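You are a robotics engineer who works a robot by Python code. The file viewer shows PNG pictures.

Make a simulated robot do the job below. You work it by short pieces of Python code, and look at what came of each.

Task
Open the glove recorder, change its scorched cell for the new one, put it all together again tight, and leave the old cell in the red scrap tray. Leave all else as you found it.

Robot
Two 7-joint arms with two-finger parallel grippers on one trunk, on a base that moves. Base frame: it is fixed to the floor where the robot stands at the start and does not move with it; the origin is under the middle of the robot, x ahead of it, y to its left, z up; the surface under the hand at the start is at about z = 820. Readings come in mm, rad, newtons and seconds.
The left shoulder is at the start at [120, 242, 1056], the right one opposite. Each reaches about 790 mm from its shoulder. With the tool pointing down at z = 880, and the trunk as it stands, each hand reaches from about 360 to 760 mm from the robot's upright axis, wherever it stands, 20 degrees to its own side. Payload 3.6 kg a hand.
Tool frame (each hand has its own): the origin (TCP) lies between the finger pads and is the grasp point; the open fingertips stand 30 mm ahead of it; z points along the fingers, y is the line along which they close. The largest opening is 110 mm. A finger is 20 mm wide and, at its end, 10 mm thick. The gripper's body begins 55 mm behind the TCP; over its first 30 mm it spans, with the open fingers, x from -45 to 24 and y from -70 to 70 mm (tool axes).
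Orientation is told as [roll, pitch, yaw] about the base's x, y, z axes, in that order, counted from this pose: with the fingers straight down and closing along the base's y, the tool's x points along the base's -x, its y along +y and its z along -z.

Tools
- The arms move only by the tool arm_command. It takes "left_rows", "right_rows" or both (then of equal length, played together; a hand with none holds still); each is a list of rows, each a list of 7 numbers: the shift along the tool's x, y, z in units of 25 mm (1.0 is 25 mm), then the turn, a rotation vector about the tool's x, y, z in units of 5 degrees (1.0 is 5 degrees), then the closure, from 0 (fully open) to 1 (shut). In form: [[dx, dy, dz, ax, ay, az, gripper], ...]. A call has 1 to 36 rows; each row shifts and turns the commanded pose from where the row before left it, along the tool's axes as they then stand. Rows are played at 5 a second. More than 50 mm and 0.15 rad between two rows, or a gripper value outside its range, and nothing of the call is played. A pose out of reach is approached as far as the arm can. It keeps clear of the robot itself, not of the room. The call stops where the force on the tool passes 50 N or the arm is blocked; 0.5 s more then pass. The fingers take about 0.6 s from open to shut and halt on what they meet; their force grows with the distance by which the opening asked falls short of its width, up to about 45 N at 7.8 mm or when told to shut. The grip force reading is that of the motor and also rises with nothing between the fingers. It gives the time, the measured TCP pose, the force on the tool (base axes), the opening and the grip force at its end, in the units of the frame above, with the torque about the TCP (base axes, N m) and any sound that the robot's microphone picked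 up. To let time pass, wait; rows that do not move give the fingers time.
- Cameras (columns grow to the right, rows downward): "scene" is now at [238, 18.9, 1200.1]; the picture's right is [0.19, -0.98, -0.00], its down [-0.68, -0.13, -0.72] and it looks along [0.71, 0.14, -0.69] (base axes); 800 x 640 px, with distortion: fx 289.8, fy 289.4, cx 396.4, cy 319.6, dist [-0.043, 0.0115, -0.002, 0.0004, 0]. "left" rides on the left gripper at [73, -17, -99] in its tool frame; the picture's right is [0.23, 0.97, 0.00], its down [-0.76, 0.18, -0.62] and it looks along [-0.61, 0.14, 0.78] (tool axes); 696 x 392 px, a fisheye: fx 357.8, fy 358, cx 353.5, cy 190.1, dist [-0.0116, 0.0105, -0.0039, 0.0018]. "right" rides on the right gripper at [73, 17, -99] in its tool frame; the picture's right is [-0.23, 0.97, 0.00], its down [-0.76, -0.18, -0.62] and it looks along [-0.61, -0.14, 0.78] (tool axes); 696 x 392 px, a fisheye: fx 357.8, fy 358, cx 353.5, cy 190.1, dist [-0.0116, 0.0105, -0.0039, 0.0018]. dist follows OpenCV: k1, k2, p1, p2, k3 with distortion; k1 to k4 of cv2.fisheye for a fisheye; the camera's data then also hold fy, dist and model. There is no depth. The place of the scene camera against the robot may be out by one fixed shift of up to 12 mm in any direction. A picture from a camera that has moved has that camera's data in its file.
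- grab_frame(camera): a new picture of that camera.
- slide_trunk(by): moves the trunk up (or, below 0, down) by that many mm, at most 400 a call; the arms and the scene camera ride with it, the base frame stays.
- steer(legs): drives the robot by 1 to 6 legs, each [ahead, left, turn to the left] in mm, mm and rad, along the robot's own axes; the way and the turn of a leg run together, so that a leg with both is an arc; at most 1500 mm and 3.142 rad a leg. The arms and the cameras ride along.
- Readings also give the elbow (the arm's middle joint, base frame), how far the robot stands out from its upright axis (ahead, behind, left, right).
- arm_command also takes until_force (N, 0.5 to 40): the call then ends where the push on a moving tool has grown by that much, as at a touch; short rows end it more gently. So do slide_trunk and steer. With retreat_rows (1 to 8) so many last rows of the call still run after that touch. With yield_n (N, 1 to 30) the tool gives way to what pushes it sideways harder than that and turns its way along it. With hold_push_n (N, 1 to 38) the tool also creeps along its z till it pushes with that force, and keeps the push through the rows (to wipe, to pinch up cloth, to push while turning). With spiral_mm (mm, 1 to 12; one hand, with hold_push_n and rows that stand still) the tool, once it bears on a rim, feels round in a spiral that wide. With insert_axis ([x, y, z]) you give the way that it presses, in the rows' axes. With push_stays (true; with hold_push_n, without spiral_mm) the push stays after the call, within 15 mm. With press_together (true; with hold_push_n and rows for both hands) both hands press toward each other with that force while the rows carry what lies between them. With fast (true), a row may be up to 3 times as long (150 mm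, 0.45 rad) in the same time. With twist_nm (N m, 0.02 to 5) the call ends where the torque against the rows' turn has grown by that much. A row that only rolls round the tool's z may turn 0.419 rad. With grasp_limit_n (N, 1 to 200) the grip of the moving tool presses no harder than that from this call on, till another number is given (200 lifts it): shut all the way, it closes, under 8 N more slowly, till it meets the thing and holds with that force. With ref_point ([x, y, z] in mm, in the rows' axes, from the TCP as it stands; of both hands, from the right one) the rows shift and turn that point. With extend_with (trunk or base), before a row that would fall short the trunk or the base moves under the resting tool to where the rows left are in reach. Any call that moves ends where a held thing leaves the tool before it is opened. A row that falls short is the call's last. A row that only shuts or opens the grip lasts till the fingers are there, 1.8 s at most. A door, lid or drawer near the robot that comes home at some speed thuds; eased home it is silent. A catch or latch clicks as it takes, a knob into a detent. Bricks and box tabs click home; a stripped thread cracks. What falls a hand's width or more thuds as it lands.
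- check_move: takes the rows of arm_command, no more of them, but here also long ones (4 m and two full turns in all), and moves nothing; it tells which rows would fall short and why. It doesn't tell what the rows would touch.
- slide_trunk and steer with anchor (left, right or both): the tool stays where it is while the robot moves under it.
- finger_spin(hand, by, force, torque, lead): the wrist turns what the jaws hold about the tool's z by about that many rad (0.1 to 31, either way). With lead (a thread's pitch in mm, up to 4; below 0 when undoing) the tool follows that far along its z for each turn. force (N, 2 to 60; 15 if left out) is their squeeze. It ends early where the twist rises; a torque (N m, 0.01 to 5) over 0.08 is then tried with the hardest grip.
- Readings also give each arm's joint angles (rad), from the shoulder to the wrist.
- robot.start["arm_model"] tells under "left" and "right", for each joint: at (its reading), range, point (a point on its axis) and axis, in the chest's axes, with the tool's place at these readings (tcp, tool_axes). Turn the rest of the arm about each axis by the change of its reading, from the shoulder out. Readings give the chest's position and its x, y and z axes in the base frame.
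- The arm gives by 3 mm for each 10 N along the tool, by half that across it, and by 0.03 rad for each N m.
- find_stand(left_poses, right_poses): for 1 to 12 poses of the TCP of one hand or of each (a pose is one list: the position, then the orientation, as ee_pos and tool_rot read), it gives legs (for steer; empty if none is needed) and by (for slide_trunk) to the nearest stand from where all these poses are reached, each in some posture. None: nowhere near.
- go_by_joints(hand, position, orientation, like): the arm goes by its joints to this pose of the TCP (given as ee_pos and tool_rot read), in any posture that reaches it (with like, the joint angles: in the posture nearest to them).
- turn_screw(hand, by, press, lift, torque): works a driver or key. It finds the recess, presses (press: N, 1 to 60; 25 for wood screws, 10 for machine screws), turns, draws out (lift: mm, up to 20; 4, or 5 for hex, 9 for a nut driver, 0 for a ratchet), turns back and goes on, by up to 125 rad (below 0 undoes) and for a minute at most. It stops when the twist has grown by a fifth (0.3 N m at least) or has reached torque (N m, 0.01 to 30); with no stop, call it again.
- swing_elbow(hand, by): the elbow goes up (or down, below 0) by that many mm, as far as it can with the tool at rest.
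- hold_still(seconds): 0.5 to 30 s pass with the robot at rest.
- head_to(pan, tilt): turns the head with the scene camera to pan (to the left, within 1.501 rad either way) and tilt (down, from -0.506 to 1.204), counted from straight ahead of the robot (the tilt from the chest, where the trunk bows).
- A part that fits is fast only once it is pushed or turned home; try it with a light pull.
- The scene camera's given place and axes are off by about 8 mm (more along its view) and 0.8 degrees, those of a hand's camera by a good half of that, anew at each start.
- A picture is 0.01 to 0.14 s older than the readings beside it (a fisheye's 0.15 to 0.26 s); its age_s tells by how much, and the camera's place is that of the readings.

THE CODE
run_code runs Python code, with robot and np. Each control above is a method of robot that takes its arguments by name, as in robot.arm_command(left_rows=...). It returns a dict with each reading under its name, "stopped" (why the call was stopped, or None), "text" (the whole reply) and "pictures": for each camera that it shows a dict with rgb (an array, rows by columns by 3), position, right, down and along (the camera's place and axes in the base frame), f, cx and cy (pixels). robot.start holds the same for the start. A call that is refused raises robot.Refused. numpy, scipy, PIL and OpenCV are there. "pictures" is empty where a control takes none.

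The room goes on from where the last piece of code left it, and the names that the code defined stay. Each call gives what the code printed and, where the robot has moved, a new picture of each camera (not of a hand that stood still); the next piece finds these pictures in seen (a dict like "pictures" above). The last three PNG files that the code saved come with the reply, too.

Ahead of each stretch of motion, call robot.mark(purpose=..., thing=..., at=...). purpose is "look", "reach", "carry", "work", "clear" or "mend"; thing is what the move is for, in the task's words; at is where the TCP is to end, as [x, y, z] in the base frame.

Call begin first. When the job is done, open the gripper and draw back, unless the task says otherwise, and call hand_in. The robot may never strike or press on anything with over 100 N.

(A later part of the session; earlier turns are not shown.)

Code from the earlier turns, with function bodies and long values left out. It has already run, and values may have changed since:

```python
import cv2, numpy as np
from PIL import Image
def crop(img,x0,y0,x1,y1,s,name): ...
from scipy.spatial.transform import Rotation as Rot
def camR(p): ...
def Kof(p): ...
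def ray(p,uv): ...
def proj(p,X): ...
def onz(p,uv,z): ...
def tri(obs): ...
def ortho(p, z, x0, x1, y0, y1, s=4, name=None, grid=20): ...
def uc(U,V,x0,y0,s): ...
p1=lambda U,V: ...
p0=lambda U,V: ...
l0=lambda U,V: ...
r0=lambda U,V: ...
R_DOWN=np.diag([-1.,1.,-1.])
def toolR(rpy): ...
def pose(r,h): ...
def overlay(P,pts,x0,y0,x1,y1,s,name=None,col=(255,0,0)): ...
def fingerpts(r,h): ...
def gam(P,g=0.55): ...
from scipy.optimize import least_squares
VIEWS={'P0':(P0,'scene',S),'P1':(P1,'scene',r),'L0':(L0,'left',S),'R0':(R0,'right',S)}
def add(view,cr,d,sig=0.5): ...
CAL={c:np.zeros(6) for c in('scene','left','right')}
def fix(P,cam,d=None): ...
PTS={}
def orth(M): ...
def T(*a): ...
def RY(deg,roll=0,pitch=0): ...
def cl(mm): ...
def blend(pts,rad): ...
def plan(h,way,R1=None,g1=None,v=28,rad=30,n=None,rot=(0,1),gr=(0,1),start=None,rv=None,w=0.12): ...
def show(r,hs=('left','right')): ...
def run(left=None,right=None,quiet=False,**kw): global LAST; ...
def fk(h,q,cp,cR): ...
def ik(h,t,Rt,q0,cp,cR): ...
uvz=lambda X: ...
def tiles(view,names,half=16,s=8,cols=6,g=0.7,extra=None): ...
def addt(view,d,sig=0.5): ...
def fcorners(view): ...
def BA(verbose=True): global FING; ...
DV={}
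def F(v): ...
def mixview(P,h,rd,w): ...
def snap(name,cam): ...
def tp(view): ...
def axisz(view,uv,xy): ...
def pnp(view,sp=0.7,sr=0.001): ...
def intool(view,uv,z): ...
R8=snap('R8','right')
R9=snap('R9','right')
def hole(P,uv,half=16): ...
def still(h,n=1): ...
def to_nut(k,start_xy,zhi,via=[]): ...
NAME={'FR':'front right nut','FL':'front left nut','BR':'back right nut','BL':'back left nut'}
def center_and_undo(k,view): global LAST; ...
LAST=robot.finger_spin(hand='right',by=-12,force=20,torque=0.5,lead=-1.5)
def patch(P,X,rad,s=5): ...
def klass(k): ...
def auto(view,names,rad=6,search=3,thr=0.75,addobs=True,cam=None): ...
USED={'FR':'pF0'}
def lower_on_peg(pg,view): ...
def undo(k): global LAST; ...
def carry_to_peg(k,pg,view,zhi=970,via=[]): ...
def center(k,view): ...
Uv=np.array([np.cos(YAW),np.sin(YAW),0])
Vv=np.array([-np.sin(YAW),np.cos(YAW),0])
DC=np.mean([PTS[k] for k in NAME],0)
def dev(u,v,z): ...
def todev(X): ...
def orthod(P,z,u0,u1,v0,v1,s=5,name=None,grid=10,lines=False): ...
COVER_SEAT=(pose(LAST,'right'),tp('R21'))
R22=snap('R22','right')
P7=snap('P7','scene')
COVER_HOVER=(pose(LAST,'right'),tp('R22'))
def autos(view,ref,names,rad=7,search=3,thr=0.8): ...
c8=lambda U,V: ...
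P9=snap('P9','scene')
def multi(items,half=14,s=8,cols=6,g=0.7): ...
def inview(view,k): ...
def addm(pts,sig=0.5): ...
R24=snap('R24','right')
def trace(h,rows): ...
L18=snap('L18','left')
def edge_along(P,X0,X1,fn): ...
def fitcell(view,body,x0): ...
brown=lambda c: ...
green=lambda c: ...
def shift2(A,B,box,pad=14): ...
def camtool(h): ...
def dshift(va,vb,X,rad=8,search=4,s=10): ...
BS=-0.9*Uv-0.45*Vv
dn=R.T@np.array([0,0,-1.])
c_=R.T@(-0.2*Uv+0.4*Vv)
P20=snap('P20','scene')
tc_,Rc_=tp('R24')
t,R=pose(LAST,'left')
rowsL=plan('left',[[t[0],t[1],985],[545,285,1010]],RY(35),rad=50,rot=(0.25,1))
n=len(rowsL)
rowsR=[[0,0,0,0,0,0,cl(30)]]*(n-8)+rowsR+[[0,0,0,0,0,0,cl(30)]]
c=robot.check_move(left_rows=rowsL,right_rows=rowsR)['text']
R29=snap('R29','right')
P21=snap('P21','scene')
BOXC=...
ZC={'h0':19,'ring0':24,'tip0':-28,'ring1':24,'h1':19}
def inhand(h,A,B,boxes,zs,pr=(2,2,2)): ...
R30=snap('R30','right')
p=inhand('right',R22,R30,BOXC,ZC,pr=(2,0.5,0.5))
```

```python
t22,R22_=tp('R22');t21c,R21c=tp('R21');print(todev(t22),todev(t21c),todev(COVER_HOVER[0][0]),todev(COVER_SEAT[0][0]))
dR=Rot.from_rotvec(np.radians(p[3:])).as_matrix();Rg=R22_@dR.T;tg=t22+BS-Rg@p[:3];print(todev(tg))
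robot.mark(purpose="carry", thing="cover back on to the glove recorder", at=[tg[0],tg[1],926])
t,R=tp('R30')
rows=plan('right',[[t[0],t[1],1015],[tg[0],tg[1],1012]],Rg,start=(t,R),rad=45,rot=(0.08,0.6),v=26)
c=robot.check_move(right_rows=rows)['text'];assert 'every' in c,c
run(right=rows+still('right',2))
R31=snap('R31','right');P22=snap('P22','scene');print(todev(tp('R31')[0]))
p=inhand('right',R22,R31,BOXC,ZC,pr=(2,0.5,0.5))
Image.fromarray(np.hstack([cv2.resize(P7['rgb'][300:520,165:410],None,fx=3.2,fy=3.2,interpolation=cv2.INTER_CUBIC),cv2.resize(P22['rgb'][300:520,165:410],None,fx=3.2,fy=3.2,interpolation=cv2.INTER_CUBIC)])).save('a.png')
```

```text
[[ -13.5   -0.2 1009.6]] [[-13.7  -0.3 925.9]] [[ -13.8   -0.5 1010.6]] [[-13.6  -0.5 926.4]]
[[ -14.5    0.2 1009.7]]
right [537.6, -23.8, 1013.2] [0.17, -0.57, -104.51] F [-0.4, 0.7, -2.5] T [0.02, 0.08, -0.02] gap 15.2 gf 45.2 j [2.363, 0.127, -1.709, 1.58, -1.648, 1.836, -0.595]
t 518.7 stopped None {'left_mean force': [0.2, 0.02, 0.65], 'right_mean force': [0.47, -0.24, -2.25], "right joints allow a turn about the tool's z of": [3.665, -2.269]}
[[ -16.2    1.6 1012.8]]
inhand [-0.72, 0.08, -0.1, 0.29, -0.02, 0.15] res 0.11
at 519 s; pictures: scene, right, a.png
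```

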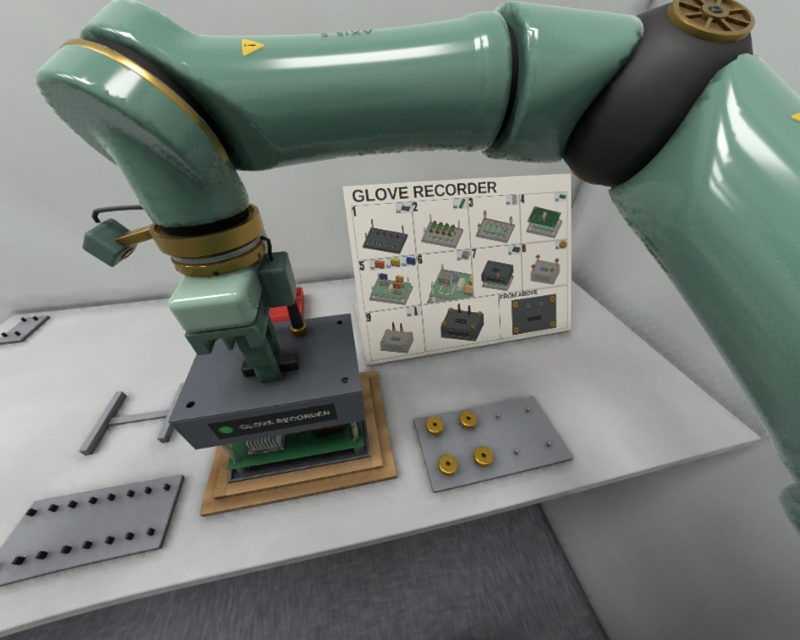

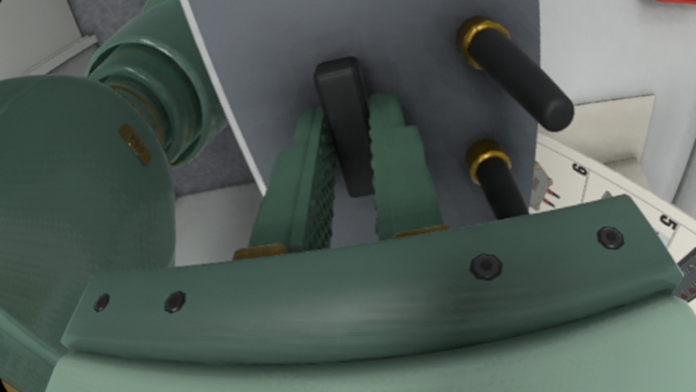

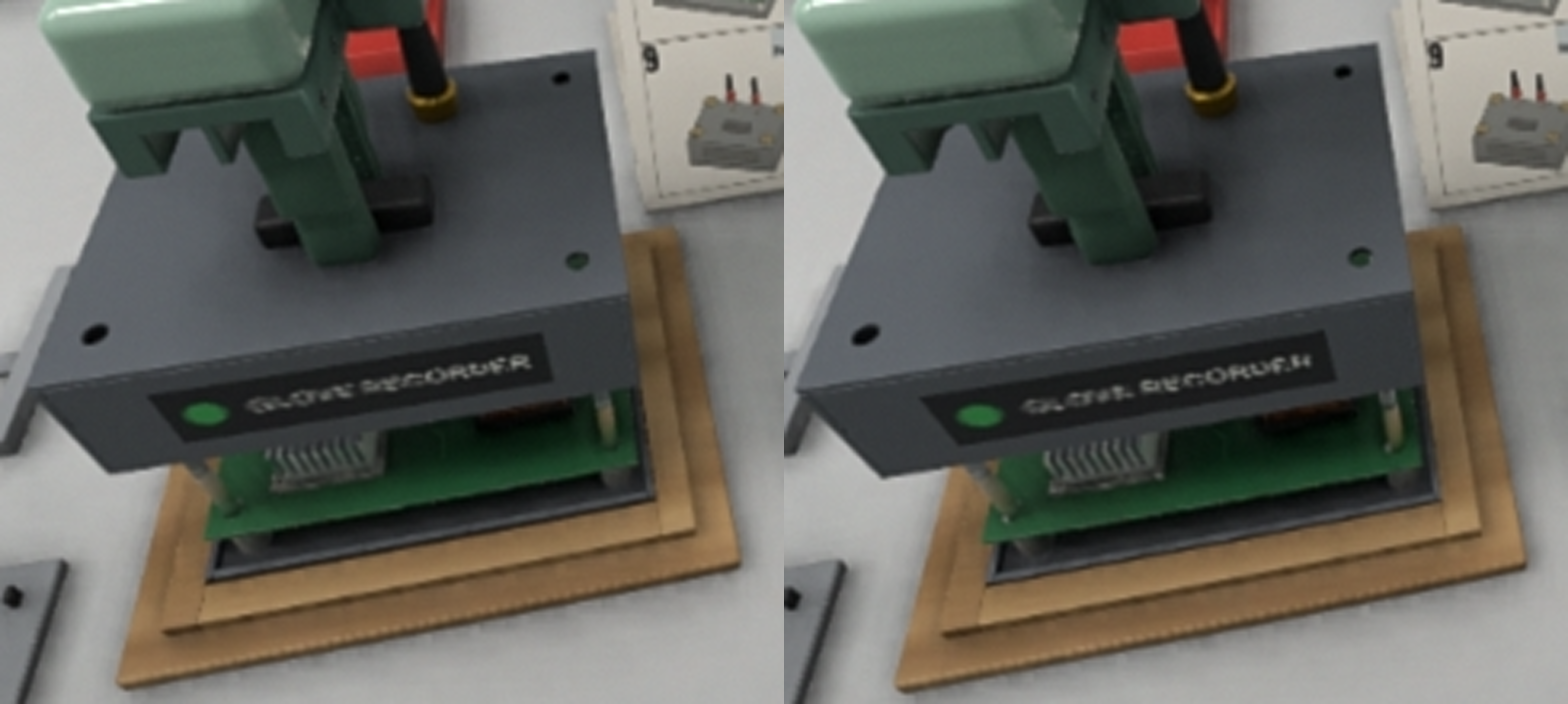

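```python
def pixshift(A,B,uv,h=7,pad=7):
    x,y=int(round(uv[0])),int(round(uv[1]));s=8
    up_=lambda im:cv2.resize(im.astype(np.float32),None,fx=s,fy=s,interpolation=cv2.INTER_CUBIC)
    m=cv2.matchTemplate(up_(B['rgb'][y-h-pad:y+h+pad+1,x-h-pad:x+h+pad+1]),up_(A['rgb'][y-h:y+h+1,x-h:x+h+1]),cv2.TM_CCOEFF_NORMED);i,j=np.unravel_index(m.argmax(),m.shape)
    return np.array([j/s-pad,i/s-pad]),float(m.max())
STAT=[PTS[k] for k in('kF0','kF1','kF2','kF3','kB0','kB1','kB2','plFL','plFR','plBL','woodFL','pF2','pF3')]+[dev(-88,-118,826),dev(-72,-103,836),dev(-72,103,836),dev(8,300,834),dev(118,300,834),dev(107,-108,822)]
def relcam(va,vb):
    A=F(va);B,c,_=VIEWS[vb];W=[];U=[]
    for X in STAT:
        uv=proj(A,X)[0];d,sc_=pixshift(A,B,uv)
        if sc_>0.93: W.append(X);U.append(uv+d)
    W=np.array(W);U=np.array(U)
    f=lambda d:np.r_[((proj(fix(B,c,CAL[c]+d),W)-U)/0.2).ravel(),d/np.r_[[2]*3,[0.003]*3]]
    s=least_squares(f,np.zeros(6),loss='soft_l1',x_scale=[1,1,1,.002,.002,.002]);DV[vb]=s.x;print(vb,len(W),'rms',np.std(s.fun[:-6]*0.2).round(2))
relcam('P11','P7');relcam('P7','P22')
COVM={'hFL':(-46,74,0),'hFR':(-46,-74,0),'hBR':(46,-74,0),'cFL':(-61,89,0),'cFR':(-61,-89,0),'cBR':(61,-89,0),'bFL':(-61,89,-54),'led':(-61,48,-25),'lab0':(-61,62,-12),'lab1':(-61,-62,-12),'lab2':(-61,-62,-38),'ringR':(37,-26,8),'hand':(-23,-27,7)}
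# absolute fit of the cover in a scene picture from picked points
def fitcover(view,picks,x0):
    P=F(view);M=np.array([COVM[k] for k in picks],float);U=np.array(list(picks.values()));B=np.c_[Uv,Vv,[0,0,1]]
    W=lambda x:DC+(M@Rot.from_rotvec(np.radians(x[3:])).as_matrix().T+x[:3])@B.T
    s=least_squares(lambda x:np.r_[((proj(P,W(x))-U)/0.3).ravel(),(x[2]-x0[2])/1.0,(x[3:5]-x0[3:5])/0.3],x0);print(view,'cover',s.x.round(2).tolist(),(s.fun[:-3]*0.3).round(1).tolist());return s.x
pk={'hFL':uc(24,372,190,330,5),'hFR':uc(777,257,190,330,5),'hBR':uc(561,77.5,165,300,3.2)}
x7=fitcover('P7',pk,np.array([0,0,891.5+84,0,0,0.]))
def relcover(va,vb,xa,keys=COVM,prior=None):
    A=F(va);B=F(vb);Bm=np.c_[Uv,Vv,[0,0,1]];Wf=lambda x,M:DC+(M@Rot.from_rotvec(np.radians(x[3:])).as_matrix().T+x[:3])@Bm.T
    M=[];U=[]
    for k in keys:
        if k[0] in 'cb': continue
        m=np.array([COVM[k]],float);uv=proj(A,Wf(xa,m))[0];d,sc_=pixshift(A,B,uv,h=6)
        print(k,d,round(sc_,2),end='; ')
        if sc_>0.9: M.append(m[0]);U.append(uv+d)
    M=np.array(M);U=np.array(U)
    s=least_squares(lambda x:np.r_[((proj(B,Wf(x,M))-U)/0.2).ravel(),(x-xa-prior)/[1,1,1,.2,.2,.2]],xa,loss='soft_l1');print('\n',vb,'delta',(s.x-xa).round(2).tolist(),'rms',np.std(s.fun[:-6]*0.2).round(2));return s.x
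Bm=np.c_[Uv,Vv,[0,0,1]]
def covpose(view,p=np.zeros(6)):
    t,R=tp(view);Rc=R@Rot.from_rotvec(np.radians(p[3:])).as_matrix();return t+R@p[:3],Rc
ta,Ra=covpose('R22');tb_,Rb_=covpose('R31',p);off=Ra.T@(DC+Bm@x7[:3]-ta)
prior=np.r_[Bm.T@(tb_+Rb_@off-ta-Ra@off),Bm.T@np.degrees(Rot.from_matrix(Rb_@Ra.T).as_rotvec())];print('prior',prior.round(2).tolist())
x22=relcover('P7','P22',x7,prior=prior)
print(todev(PTS['tFL']),todev(PTS['tFR']))
```

```text
P7 16 rms 0.11
P22 19 rms 0.09
P7 cover [2.85, 0.12, 977.8, 0.04, 0.0, 0.1] [0.3, -0.0, -0.1, 0.0, -0.2, 0.2]
prior [-2.55, 1.03, 3.33, -0.21, -0.09, 0.23]
hFL [-4.2  0.2] 1.0; hFR [-0.5 -1.2] 0.98; hBR [-0.8 -1.9] 0.99; led [-3.2  0.6] 0.99; lab0 [-3.6  0.5] 0.96; lab1 [-0.5 -0.6] 0.97; lab2 [-0.4 -0.1] 0.99; ringR [-1.5 -1.6] 0.98; hand [-1.6 -1.1] 0.99; 
 P22 delta [-1.86, 0.29, 2.3, -0.18, 0.11, 0.23] rms 0.08
[[-45.   74.1 904. ]] [[-45.3 -73.7 904.1]]
at 519 s; pictures: none, as the robot has not moved
```

```python
robot.mark(purpose="work", thing="cover (lower over the posts)", at=[tg[0],tg[1],926])
t,R=tp('R31')
Rg2=Rot.from_rotvec(Bm@np.radians([0.18,-0.1,-0.23])).as_matrix()@R
rows=plan('right',[t+0.4*Uv-0.85*Vv+[0,0,-16]],Rg2,start=(t,R),n=3)
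run(right=rows,quiet=True)
dn=Rg2.T@np.array([0,0,-1.])
run(right=[[*(dn*d/25),0,0,0,1] for d in [4,3,3,4]+[5]*7+[3,3,3,3,3,3,3,2,2,2]],until_force=9)
R32=snap('R32','right');P23=snap('P23','scene');print(todev(tp('R32')[0]))
crop(gam(P23,0.75)['rgb'],190,345,410,520,6,'a.png')
```

```text
right [538.3, -27.0, 926.9] [0.06, -0.34, -104.85] F [-0.5, 1.7, -0.8] T [0.04, -0.02, -0.08] gap 15.2 gf 45.0 j [2.204, 0.14, -1.773, 1.684, -1.745, 1.672, -0.438]
t 524.3 stopped stopped in row 21 (right hand): the force on the tool changed by as much as was asked; the commanded pose now lies on the row's line, as far along as the tool got {"right joints allow a turn about the tool's z of": [4.014, -2.443], 'stopped in row 21 (right hand)': "the force on the tool changed by as much as was asked; the commanded pose now lies on the row's line, as far along as the tool got"}
[[-15.5  -1.2 926.4]]
at 524 s; pictures: scene, right, a.png
```

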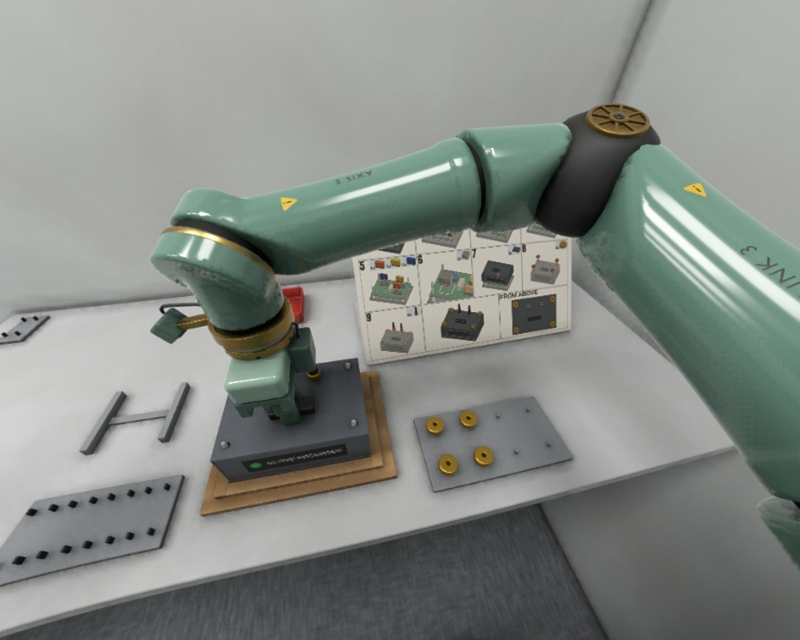

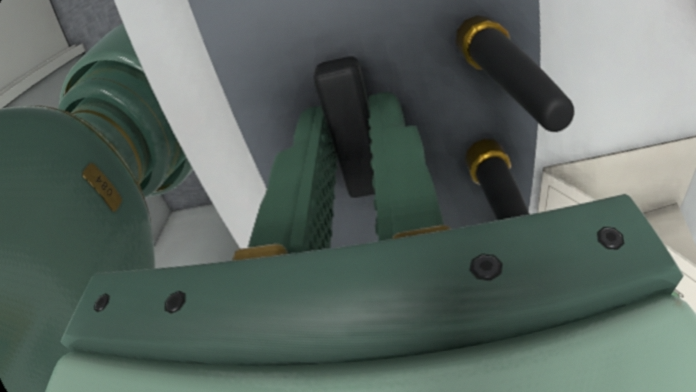

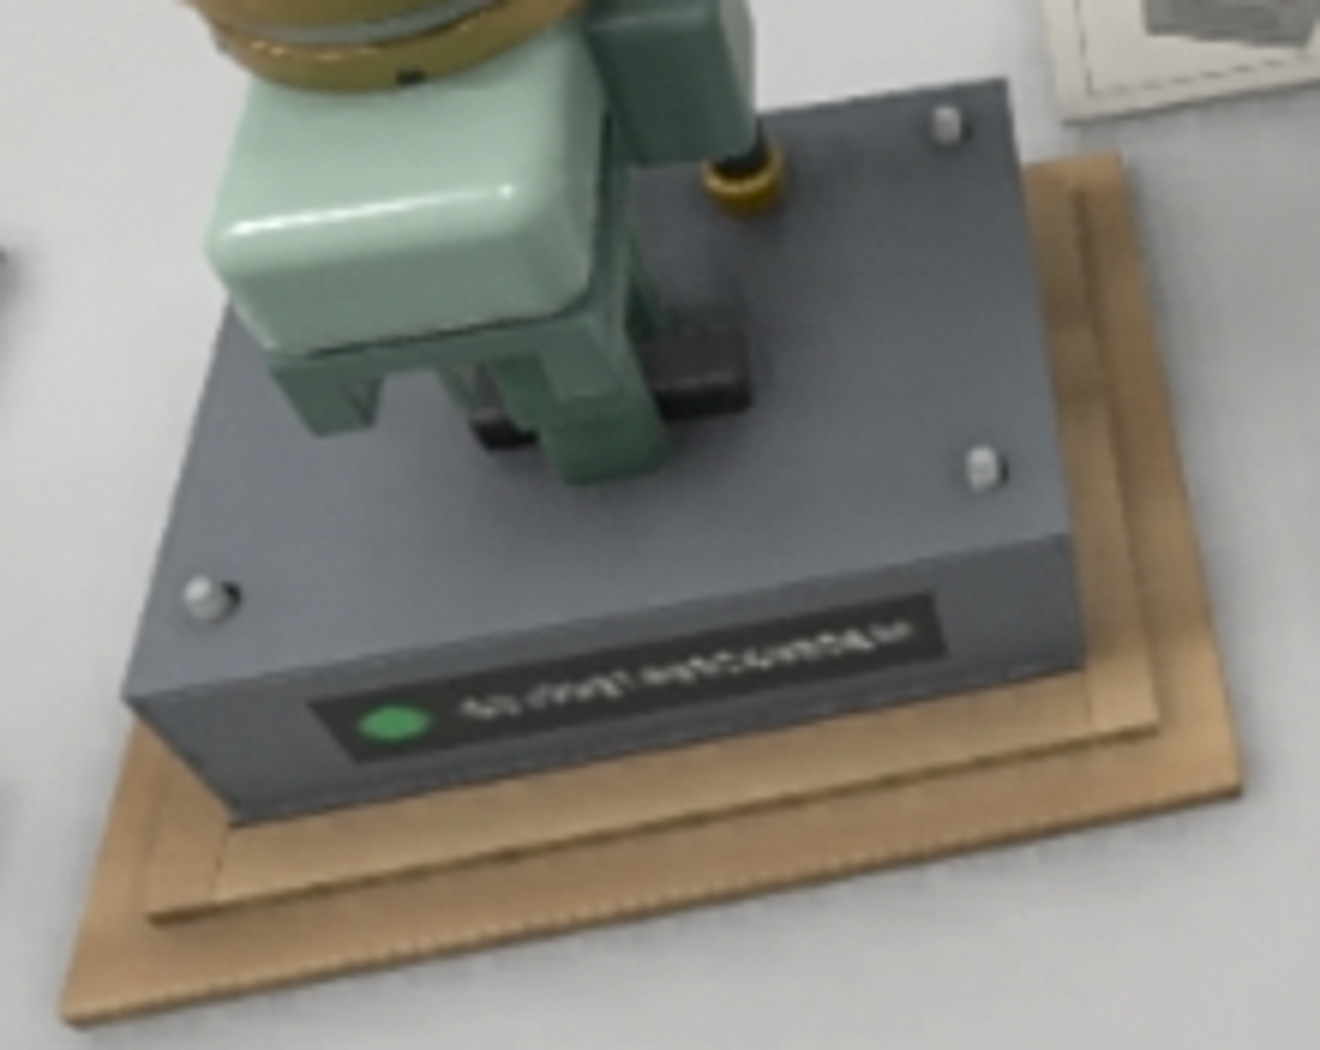

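```python
relcam('P11','P6');relcam('P6','P23')
COVM.update({'xFL':(-61,89,0),'xFR':(-61,-89,0),'xBR':(61,-89,0)})
x23=relcover('P6','P23',np.array([0.3,0.2,891.5,0,0,0.]),keys=['xFL','xFR','xBR','led','lab0','lab1','lab2','ringR'],prior=np.array([-1,-1,0.3,0,0,0]))
Image.fromarray(np.vstack([cv2.resize(gam(P,0.75)['rgb'][410:500,200:390],None,fx=7,fy=7,interpolation=cv2.INTER_CUBIC) for P in (F('P6'),F('P23'))])).save('a.png')
```

```text
P6 15 rms 0.09
P23 17 rms 0.09
xFL [-0.2 -0.8] 1.0; xFR [ 1.1 -0.9] 0.97; xBR [ 1. -1.] 0.99; led [ 0.2 -0.6] 0.99; lab0 [ 0.  -0.9] 0.98; lab1 [ 1.1 -0.9] 0.98; lab2 [ 1.2 -0.5] 0.94; ringR [ 1.1 -1. ] 0.82; 
 P23 delta [0.42, -0.98, 1.08, 0.02, 0.16, -0.02] rms 0.11
at 524 s; pictures: a.png
```

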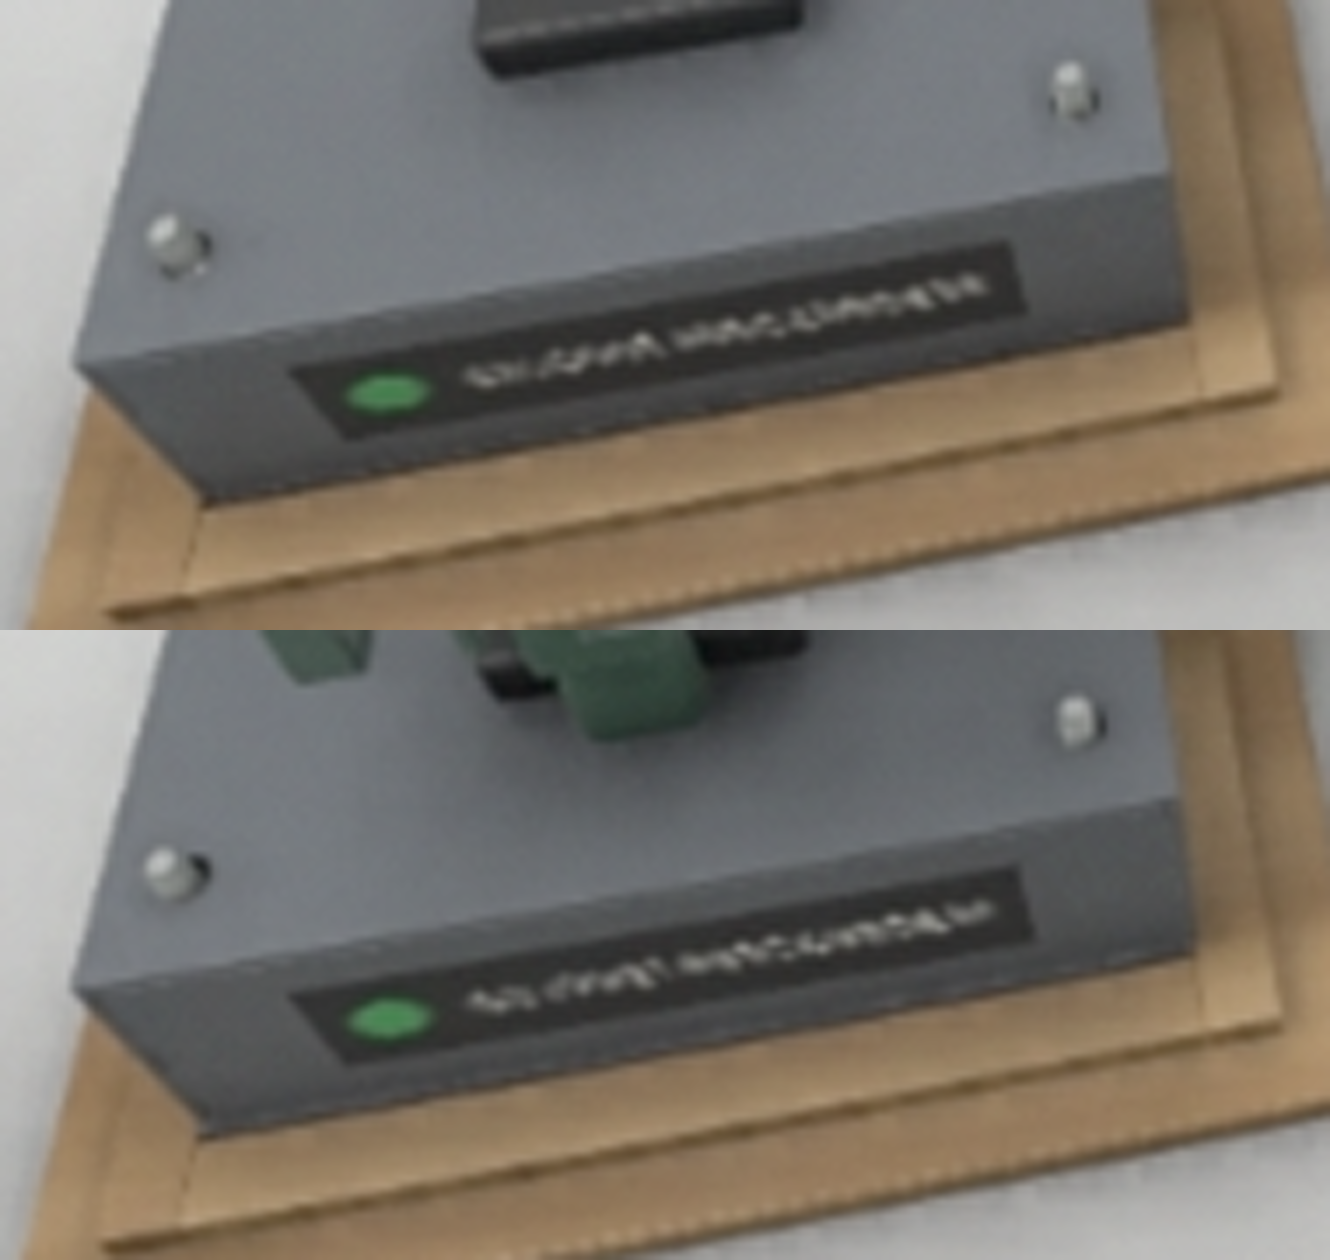

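```python
t,R=pose(LAST,'right');d1=R.T@(-1.0*Uv+0.8*Vv);dn=R.T@np.array([0,0,-1.])
run(right=[[*(d1/25),0,0,0,1],[*(dn*1.5/25),0,0,0,1],[*(dn*1.5/25),0,0,0,1]]+still('right',3))
R33=snap('R33','right');P24=snap('P24','scene');print(todev(tp('R33')[0]))
relcam('P6','P24')
x24=relcover('P6','P24',np.array([0.3,0.2,891.5,0,0,0.]),keys=['xFL','xFR','xBR','led','lab0','lab1','lab2','ringR'],prior=np.array([-0.5,-0.5,0.3,0,0,0]))
Image.fromarray(np.vstack([cv2.resize(gam(P,0.75)['rgb'][410:500,200:390],None,fx=7,fy=7,interpolation=cv2.INTER_CUBIC) for P in (F('P6'),F('P24'))])).save('a.png')
```

```text
right [538.0, -26.8, 926.8] [0.17, -0.34, -104.85] F [2.0, -1.4, 8.6] T [-0.1, 0.03, -0.05] gap 15.2 gf 45.0 j [2.203, 0.136, -1.773, 1.681, -1.747, 1.672, -0.438]
t 525.6 stopped None {'left_mean force': [0.35, -0.07, -0.13], 'right_mean force': [1.29, -1.86, 8.8], "right joints allow a turn about the tool's z of": [3.84, -2.443]}
[[-15.8  -1.1 926.3]]
P24 17 rms 0.1
xFL [-0.6 -0.4] 1.0; xFR [ 0.5 -0.4] 0.97; xBR [ 0.5 -0.9] 0.99; led [-0.2 -0.2] 0.99; lab0 [-0.5 -0.4] 0.99; lab1 [ 0.5 -0.5] 0.98; lab2 [ 0.8 -0.2] 0.98; ringR [ 0.6 -0.9] 0.8; 
 P24 delta [0.06, -0.82, 0.87, -0.01, 0.03, -0.05] rms 0.1
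at 526 s; pictures: scene, a.png
```

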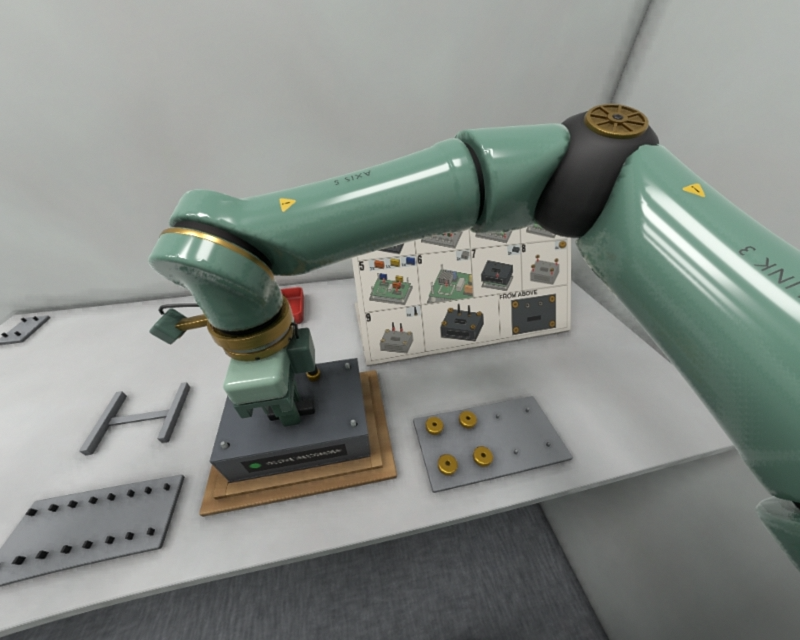

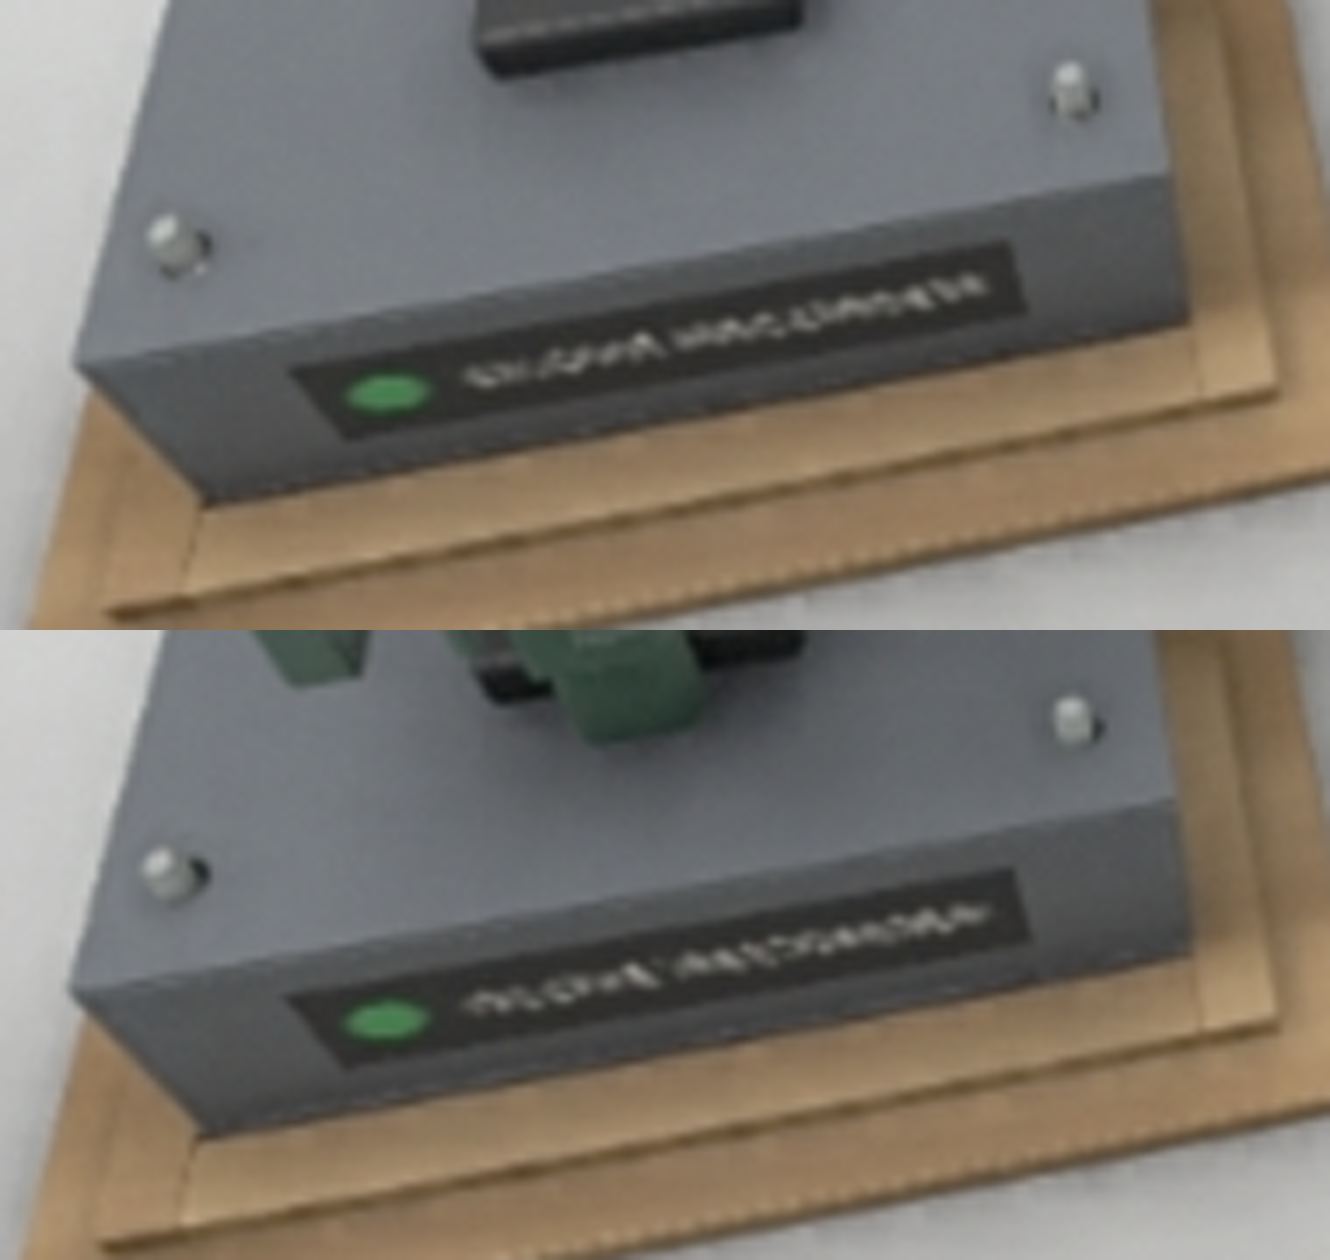

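```python
ims=[orthod(gam(F(v),0.6),837,-75,-45,60,110,s=12,grid=5) for v in('L8','L21','L18','P18')]
Image.fromarray(np.vstack([np.hstack(ims[:2]),np.hstack(ims[2:])])).save('a.png')
crop(gam(L18,0.6)['rgb'],590,90,696,220,8,'b.png')
crop(gam(R8,0.6)['rgb'],540,0,660,110,8,'c.png')
```

```text
at 526 s; pictures: a.png, b.png, c.png
```

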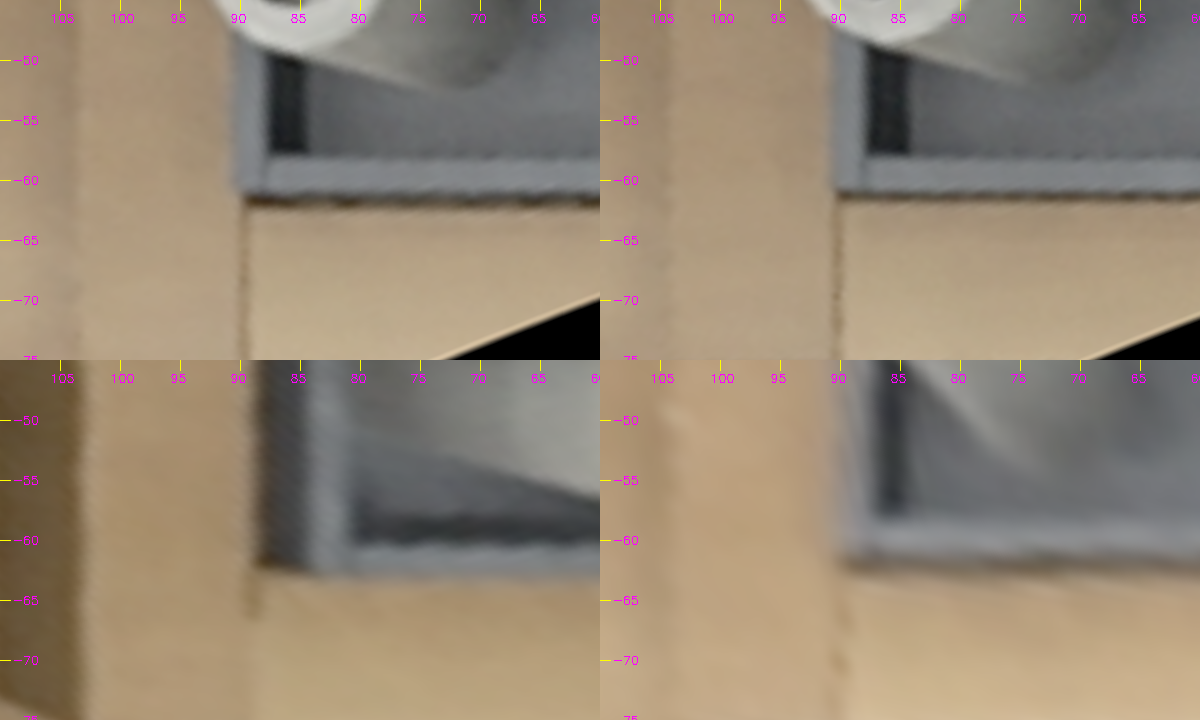

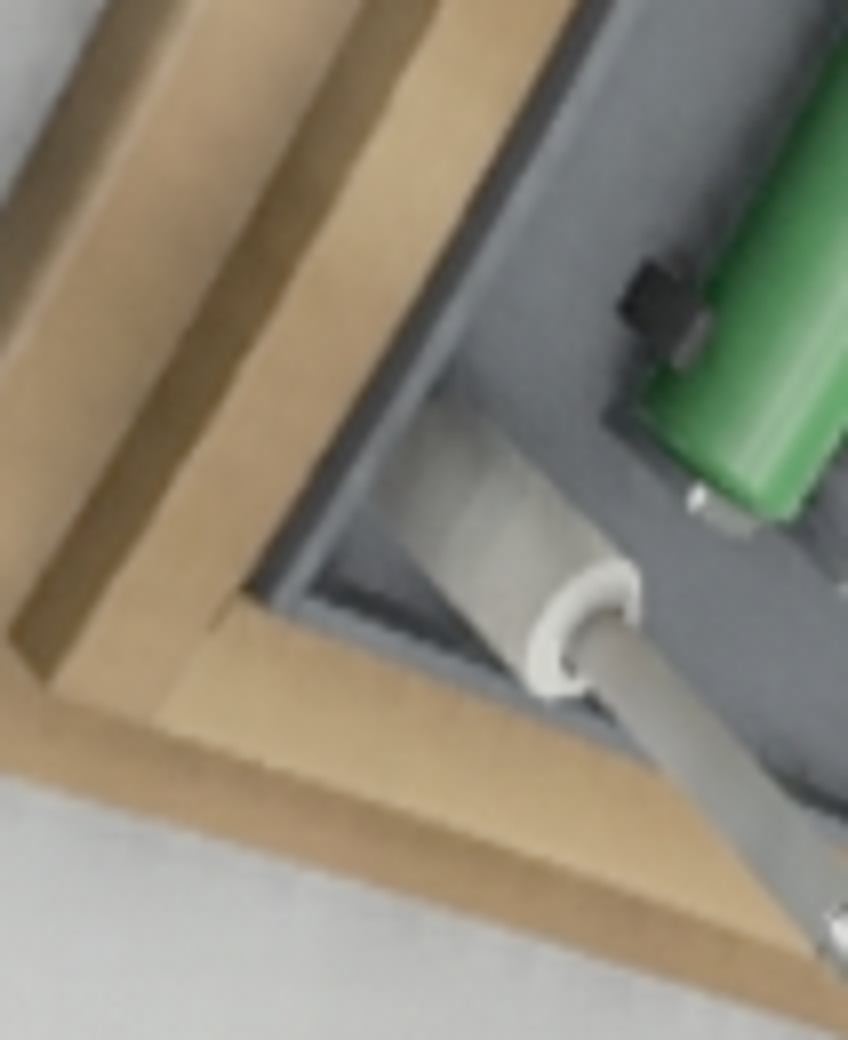

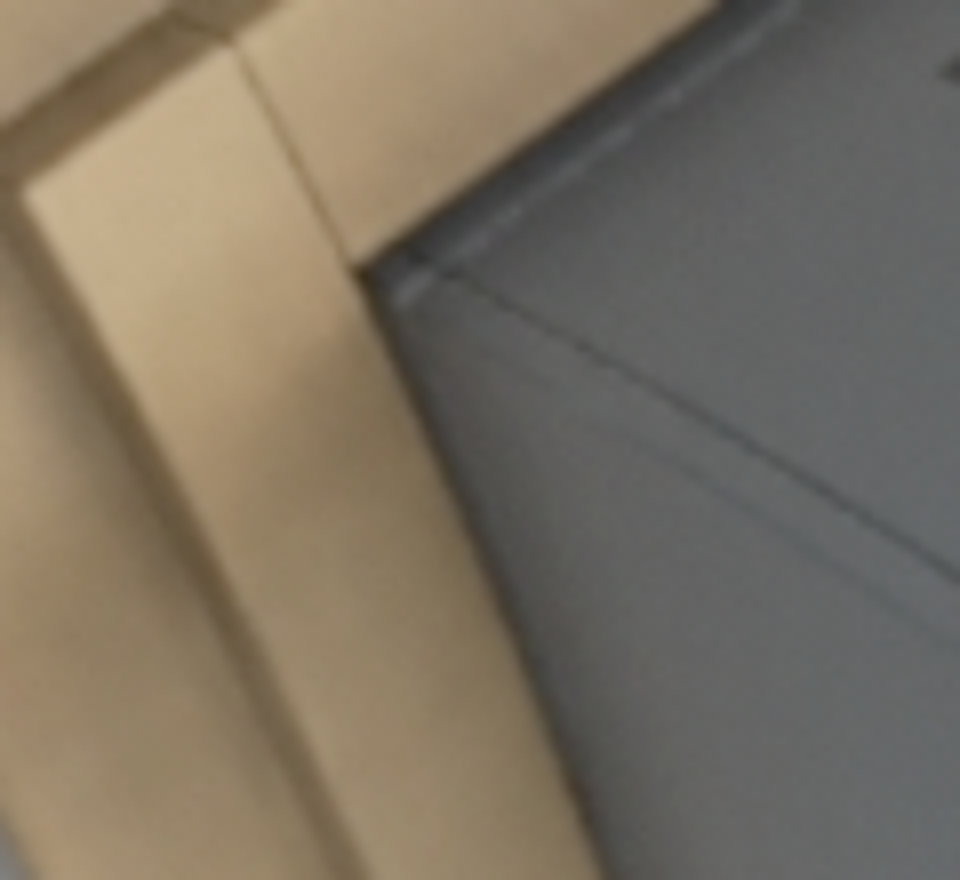

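```python
def to_peg(k,start,via=[],zhi=968,open0=38,thing0="nut"):
    t,R=start;pg=USED[k];N=PTS[pg]
    robot.mark(purpose="reach", thing=NAME[k]+" on its peg", at=[N[0],N[1],862])
    rows=plan('right',[[t[0],t[1],zhi]]+via+[[N[0],N[1],955],[N[0],N[1],862]],RY(-45),g1=cl(38),start=(t,R),rad=[22]+[30]*len(via)+[45],rot=(0.12,0.8),gr=(0.3,0.6))
    c=robot.check_move(right_rows=rows)['text'];assert 'every' in c,c
    run(right=rows+[[0,0,0,0,0,0,cl(38)]]*2)
robot.mark(purpose="clear", thing="cover of the glove recorder", at=[538,-27,965])
t,R=pose(LAST,'right')
run(right=[[*(R.T@(0.7*Uv-0.5*Vv+[0,0,3])/25),0,0,0,cl(30)]],quiet=True)
to_peg('FR',pose(LAST,'right'))
R34=snap('R34','right');P25=snap('P25','scene');uv,d=hole(R34,(352,134));print(uv,d,intool('R34',uv,19),tp('R34')[0])
relcam('P6','P25')
x25=relcover('P6','P25',np.array([0.3,0.2,891.5,0,0,0.]),keys=['xFL','xFR','xBR','led','lab0','lab1','lab2','ringR','hand'],prior=np.array([-0.5,-0.5,0.3,0,0,0]))
a=np.array(Image.fromarray(gam(R9,0.6)['rgb'][0:200,470:696]).resize((791,700),Image.BICUBIC));b=np.array(Image.fromarray(gam(R34,0.6)['rgb'][0:200,470:696]).resize((791,700),Image.BICUBIC))
Image.fromarray(np.hstack([a,b])).save('b.png')
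```

```text
right [414.2, -183.8, 862.2] [-0.11, -0.29, -45.15] F [-0.2, 0.8, -0.2] T [0.0, -0.01, 0.01] gap 37.3 gf 0.0 j [2.182, 0.709, -1.929, 2.442, -1.969, 1.543, -1.223]
t 530.1 stopped None {'left_mean force': [-0.26, 0.06, 0.3], 'right_mean force': [-0.05, -0.43, -0.49], "right joints allow a turn about the tool's z of": [4.887, -1.745]}
[353.9 136.3] 16.194059326792356 [-0.3  0.7 19. ] [ 414.2 -184.2  862.1]
P25 15 rms 0.09
xFL [-0.9  1.2] 1.0; xFR [1.  1.4] 0.99; xBR [0.8 0.4] 1.0; led [-0.2  1.5] 0.99; lab0 [-0.4  1.5] 0.98; lab1 [0.8 1.5] 0.99; lab2 [0.5 0.4] 0.93; ringR [0.5 0.5] 0.97; hand [0.2 1. ] 0.99; 
 P25 delta [-1.51, -0.7, -0.0, 0.07, -0.03, -0.09] rms 0.25
at 530 s; pictures: scene, right, b.png
```

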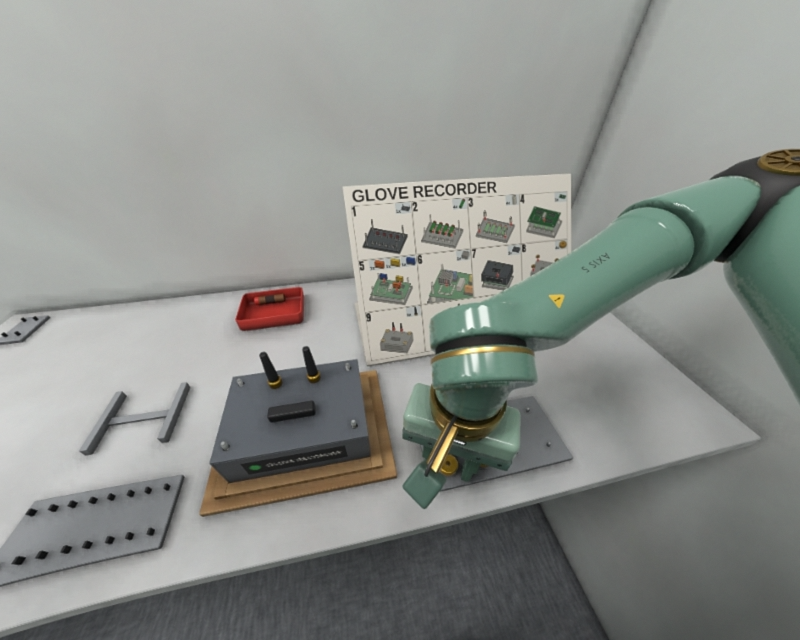

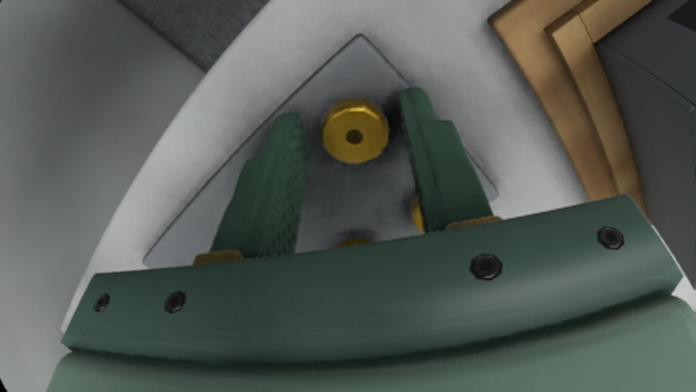

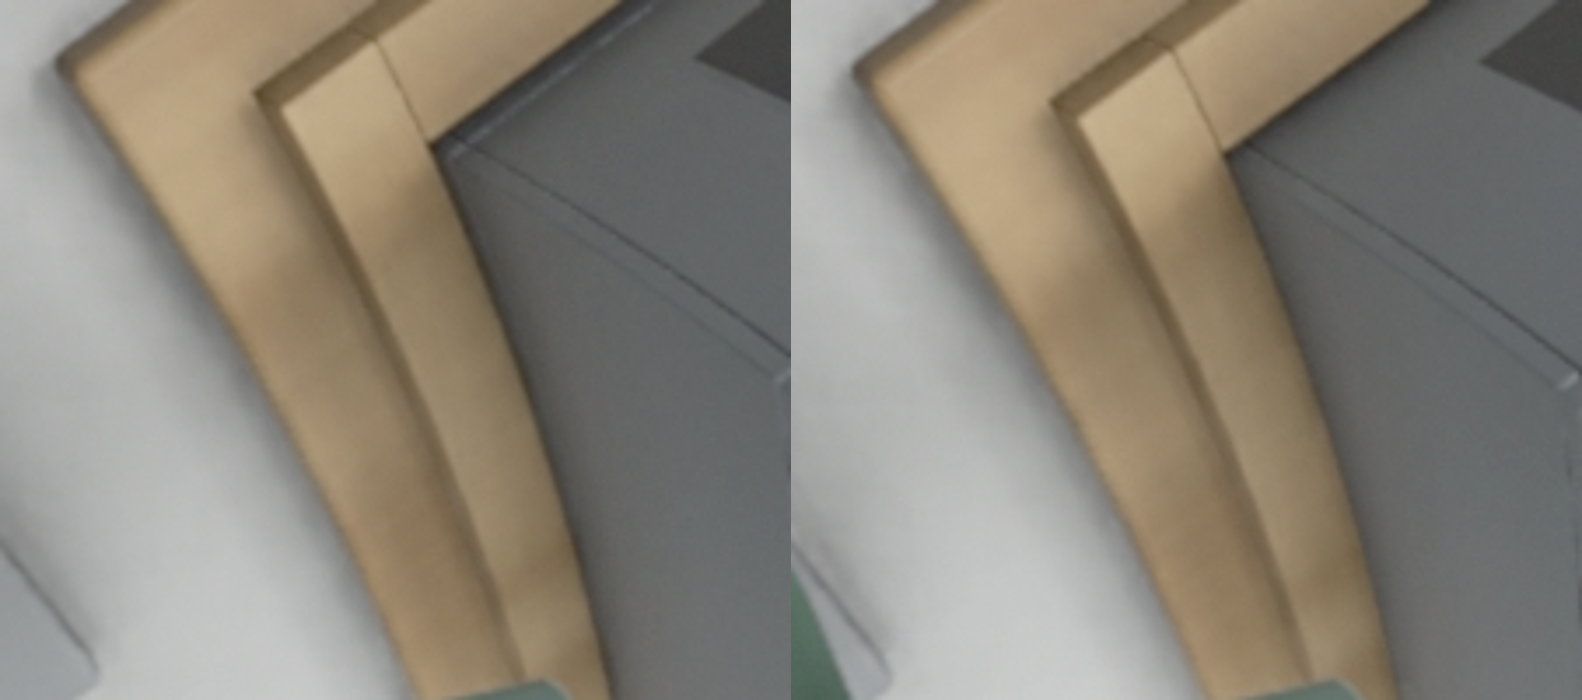

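```python
POST={k:np.r_[(dev(su*46+0.4,sv*74+0.2,0)+BS)[:2],904.] for k,(su,sv) in dict(FL=(-1,1),FR=(-1,-1),BL=(1,1),BR=(1,-1)).items()}
YAWP={'FR':15,'FL':15,'BR':0,'BL':-5}
def grip_and_carry(k,view,view2,via=[],zhi=975):
    uv,d=hole(VIEWS[view][0],(352,134));e=intool(view,uv,19)-[0.3,0.2,19];print('corr',e);assert np.linalg.norm(e)<5
    run(right=[[*(e/25),0,0,0,cl(31)]]+[[0,0,0,0,0,0,1]]*2)
    assert 22<LAST['right_finger_gap']<26
    X=POST[k];robot.mark(purpose="carry", thing=NAME[k]+" on to its post", at=[X[0],X[1],933])
    t,R=pose(LAST,'right');t[:2]=PTS[USED[k]][:2];t[2]=862
    rows=plan('right',[[t[0],t[1],zhi]]+via+[[X[0],X[1],zhi],[X[0],X[1],968]],RY(YAWP[k]),start=(t,R),rad=[45]+[30]*len(via)+[6],rot=(0.15,0.85))
    c=robot.check_move(right_rows=rows)['text'];assert 'every' in c,c
    run(right=rows+still('right',2));P=snap(view2,'right');t,R=tp(view2)
    uv,d=hole(P,(352,134));print('nut',intool(view2,uv,19),'tool',todev(t),'post in tool',R.T@(X-t))
    im=overlay(gam(F(view2),0.7),[X],325,55,385,115,14);Image.fromarray(im).save('a.png')
grip_and_carry('FR','R34','R35')
```

```text
corr [-0.6  0.5  0. ]
right [415.1, -184.4, 863.9] [-0.06, 0.06, -45.09] F [-0.2, 0.8, -0.1] T [0.03, 0.02, 0.02] gap 24.7 gf 45.4 j [2.182, 0.712, -1.929, 2.438, -1.965, 1.543, -1.23]
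t 531.3 stopped None {'left_mean force': [0.13, 0.12, -0.49], 'right_mean force': [-0.46, 0.89, -0.02], "right joints allow a turn about the tool's z of": [4.887, -1.745]}
right [489.4, -89.0, 969.4] [0.06, -0.29, 15.01] F [0.5, -0.9, -0.6] T [-0.01, -0.01, -0.01] gap 24.7 gf 45.3 j [2.37, 0.372, -1.768, 1.979, -1.634, 1.663, -2.487]
t 535.0 stopped None {'left_mean force': [0.08, 0.18, -0.13], 'right_mean force': [-0.09, -0.12, -0.86], "right joints allow a turn about the tool's z of": [6.109, -0.524]}
nut [ 0.7  0.3 19. ] tool [[-46.4 -74.3 968.9]] post in tool [ 0.4  0.  64.9]
at 535 s; pictures: scene, right, a.png
```

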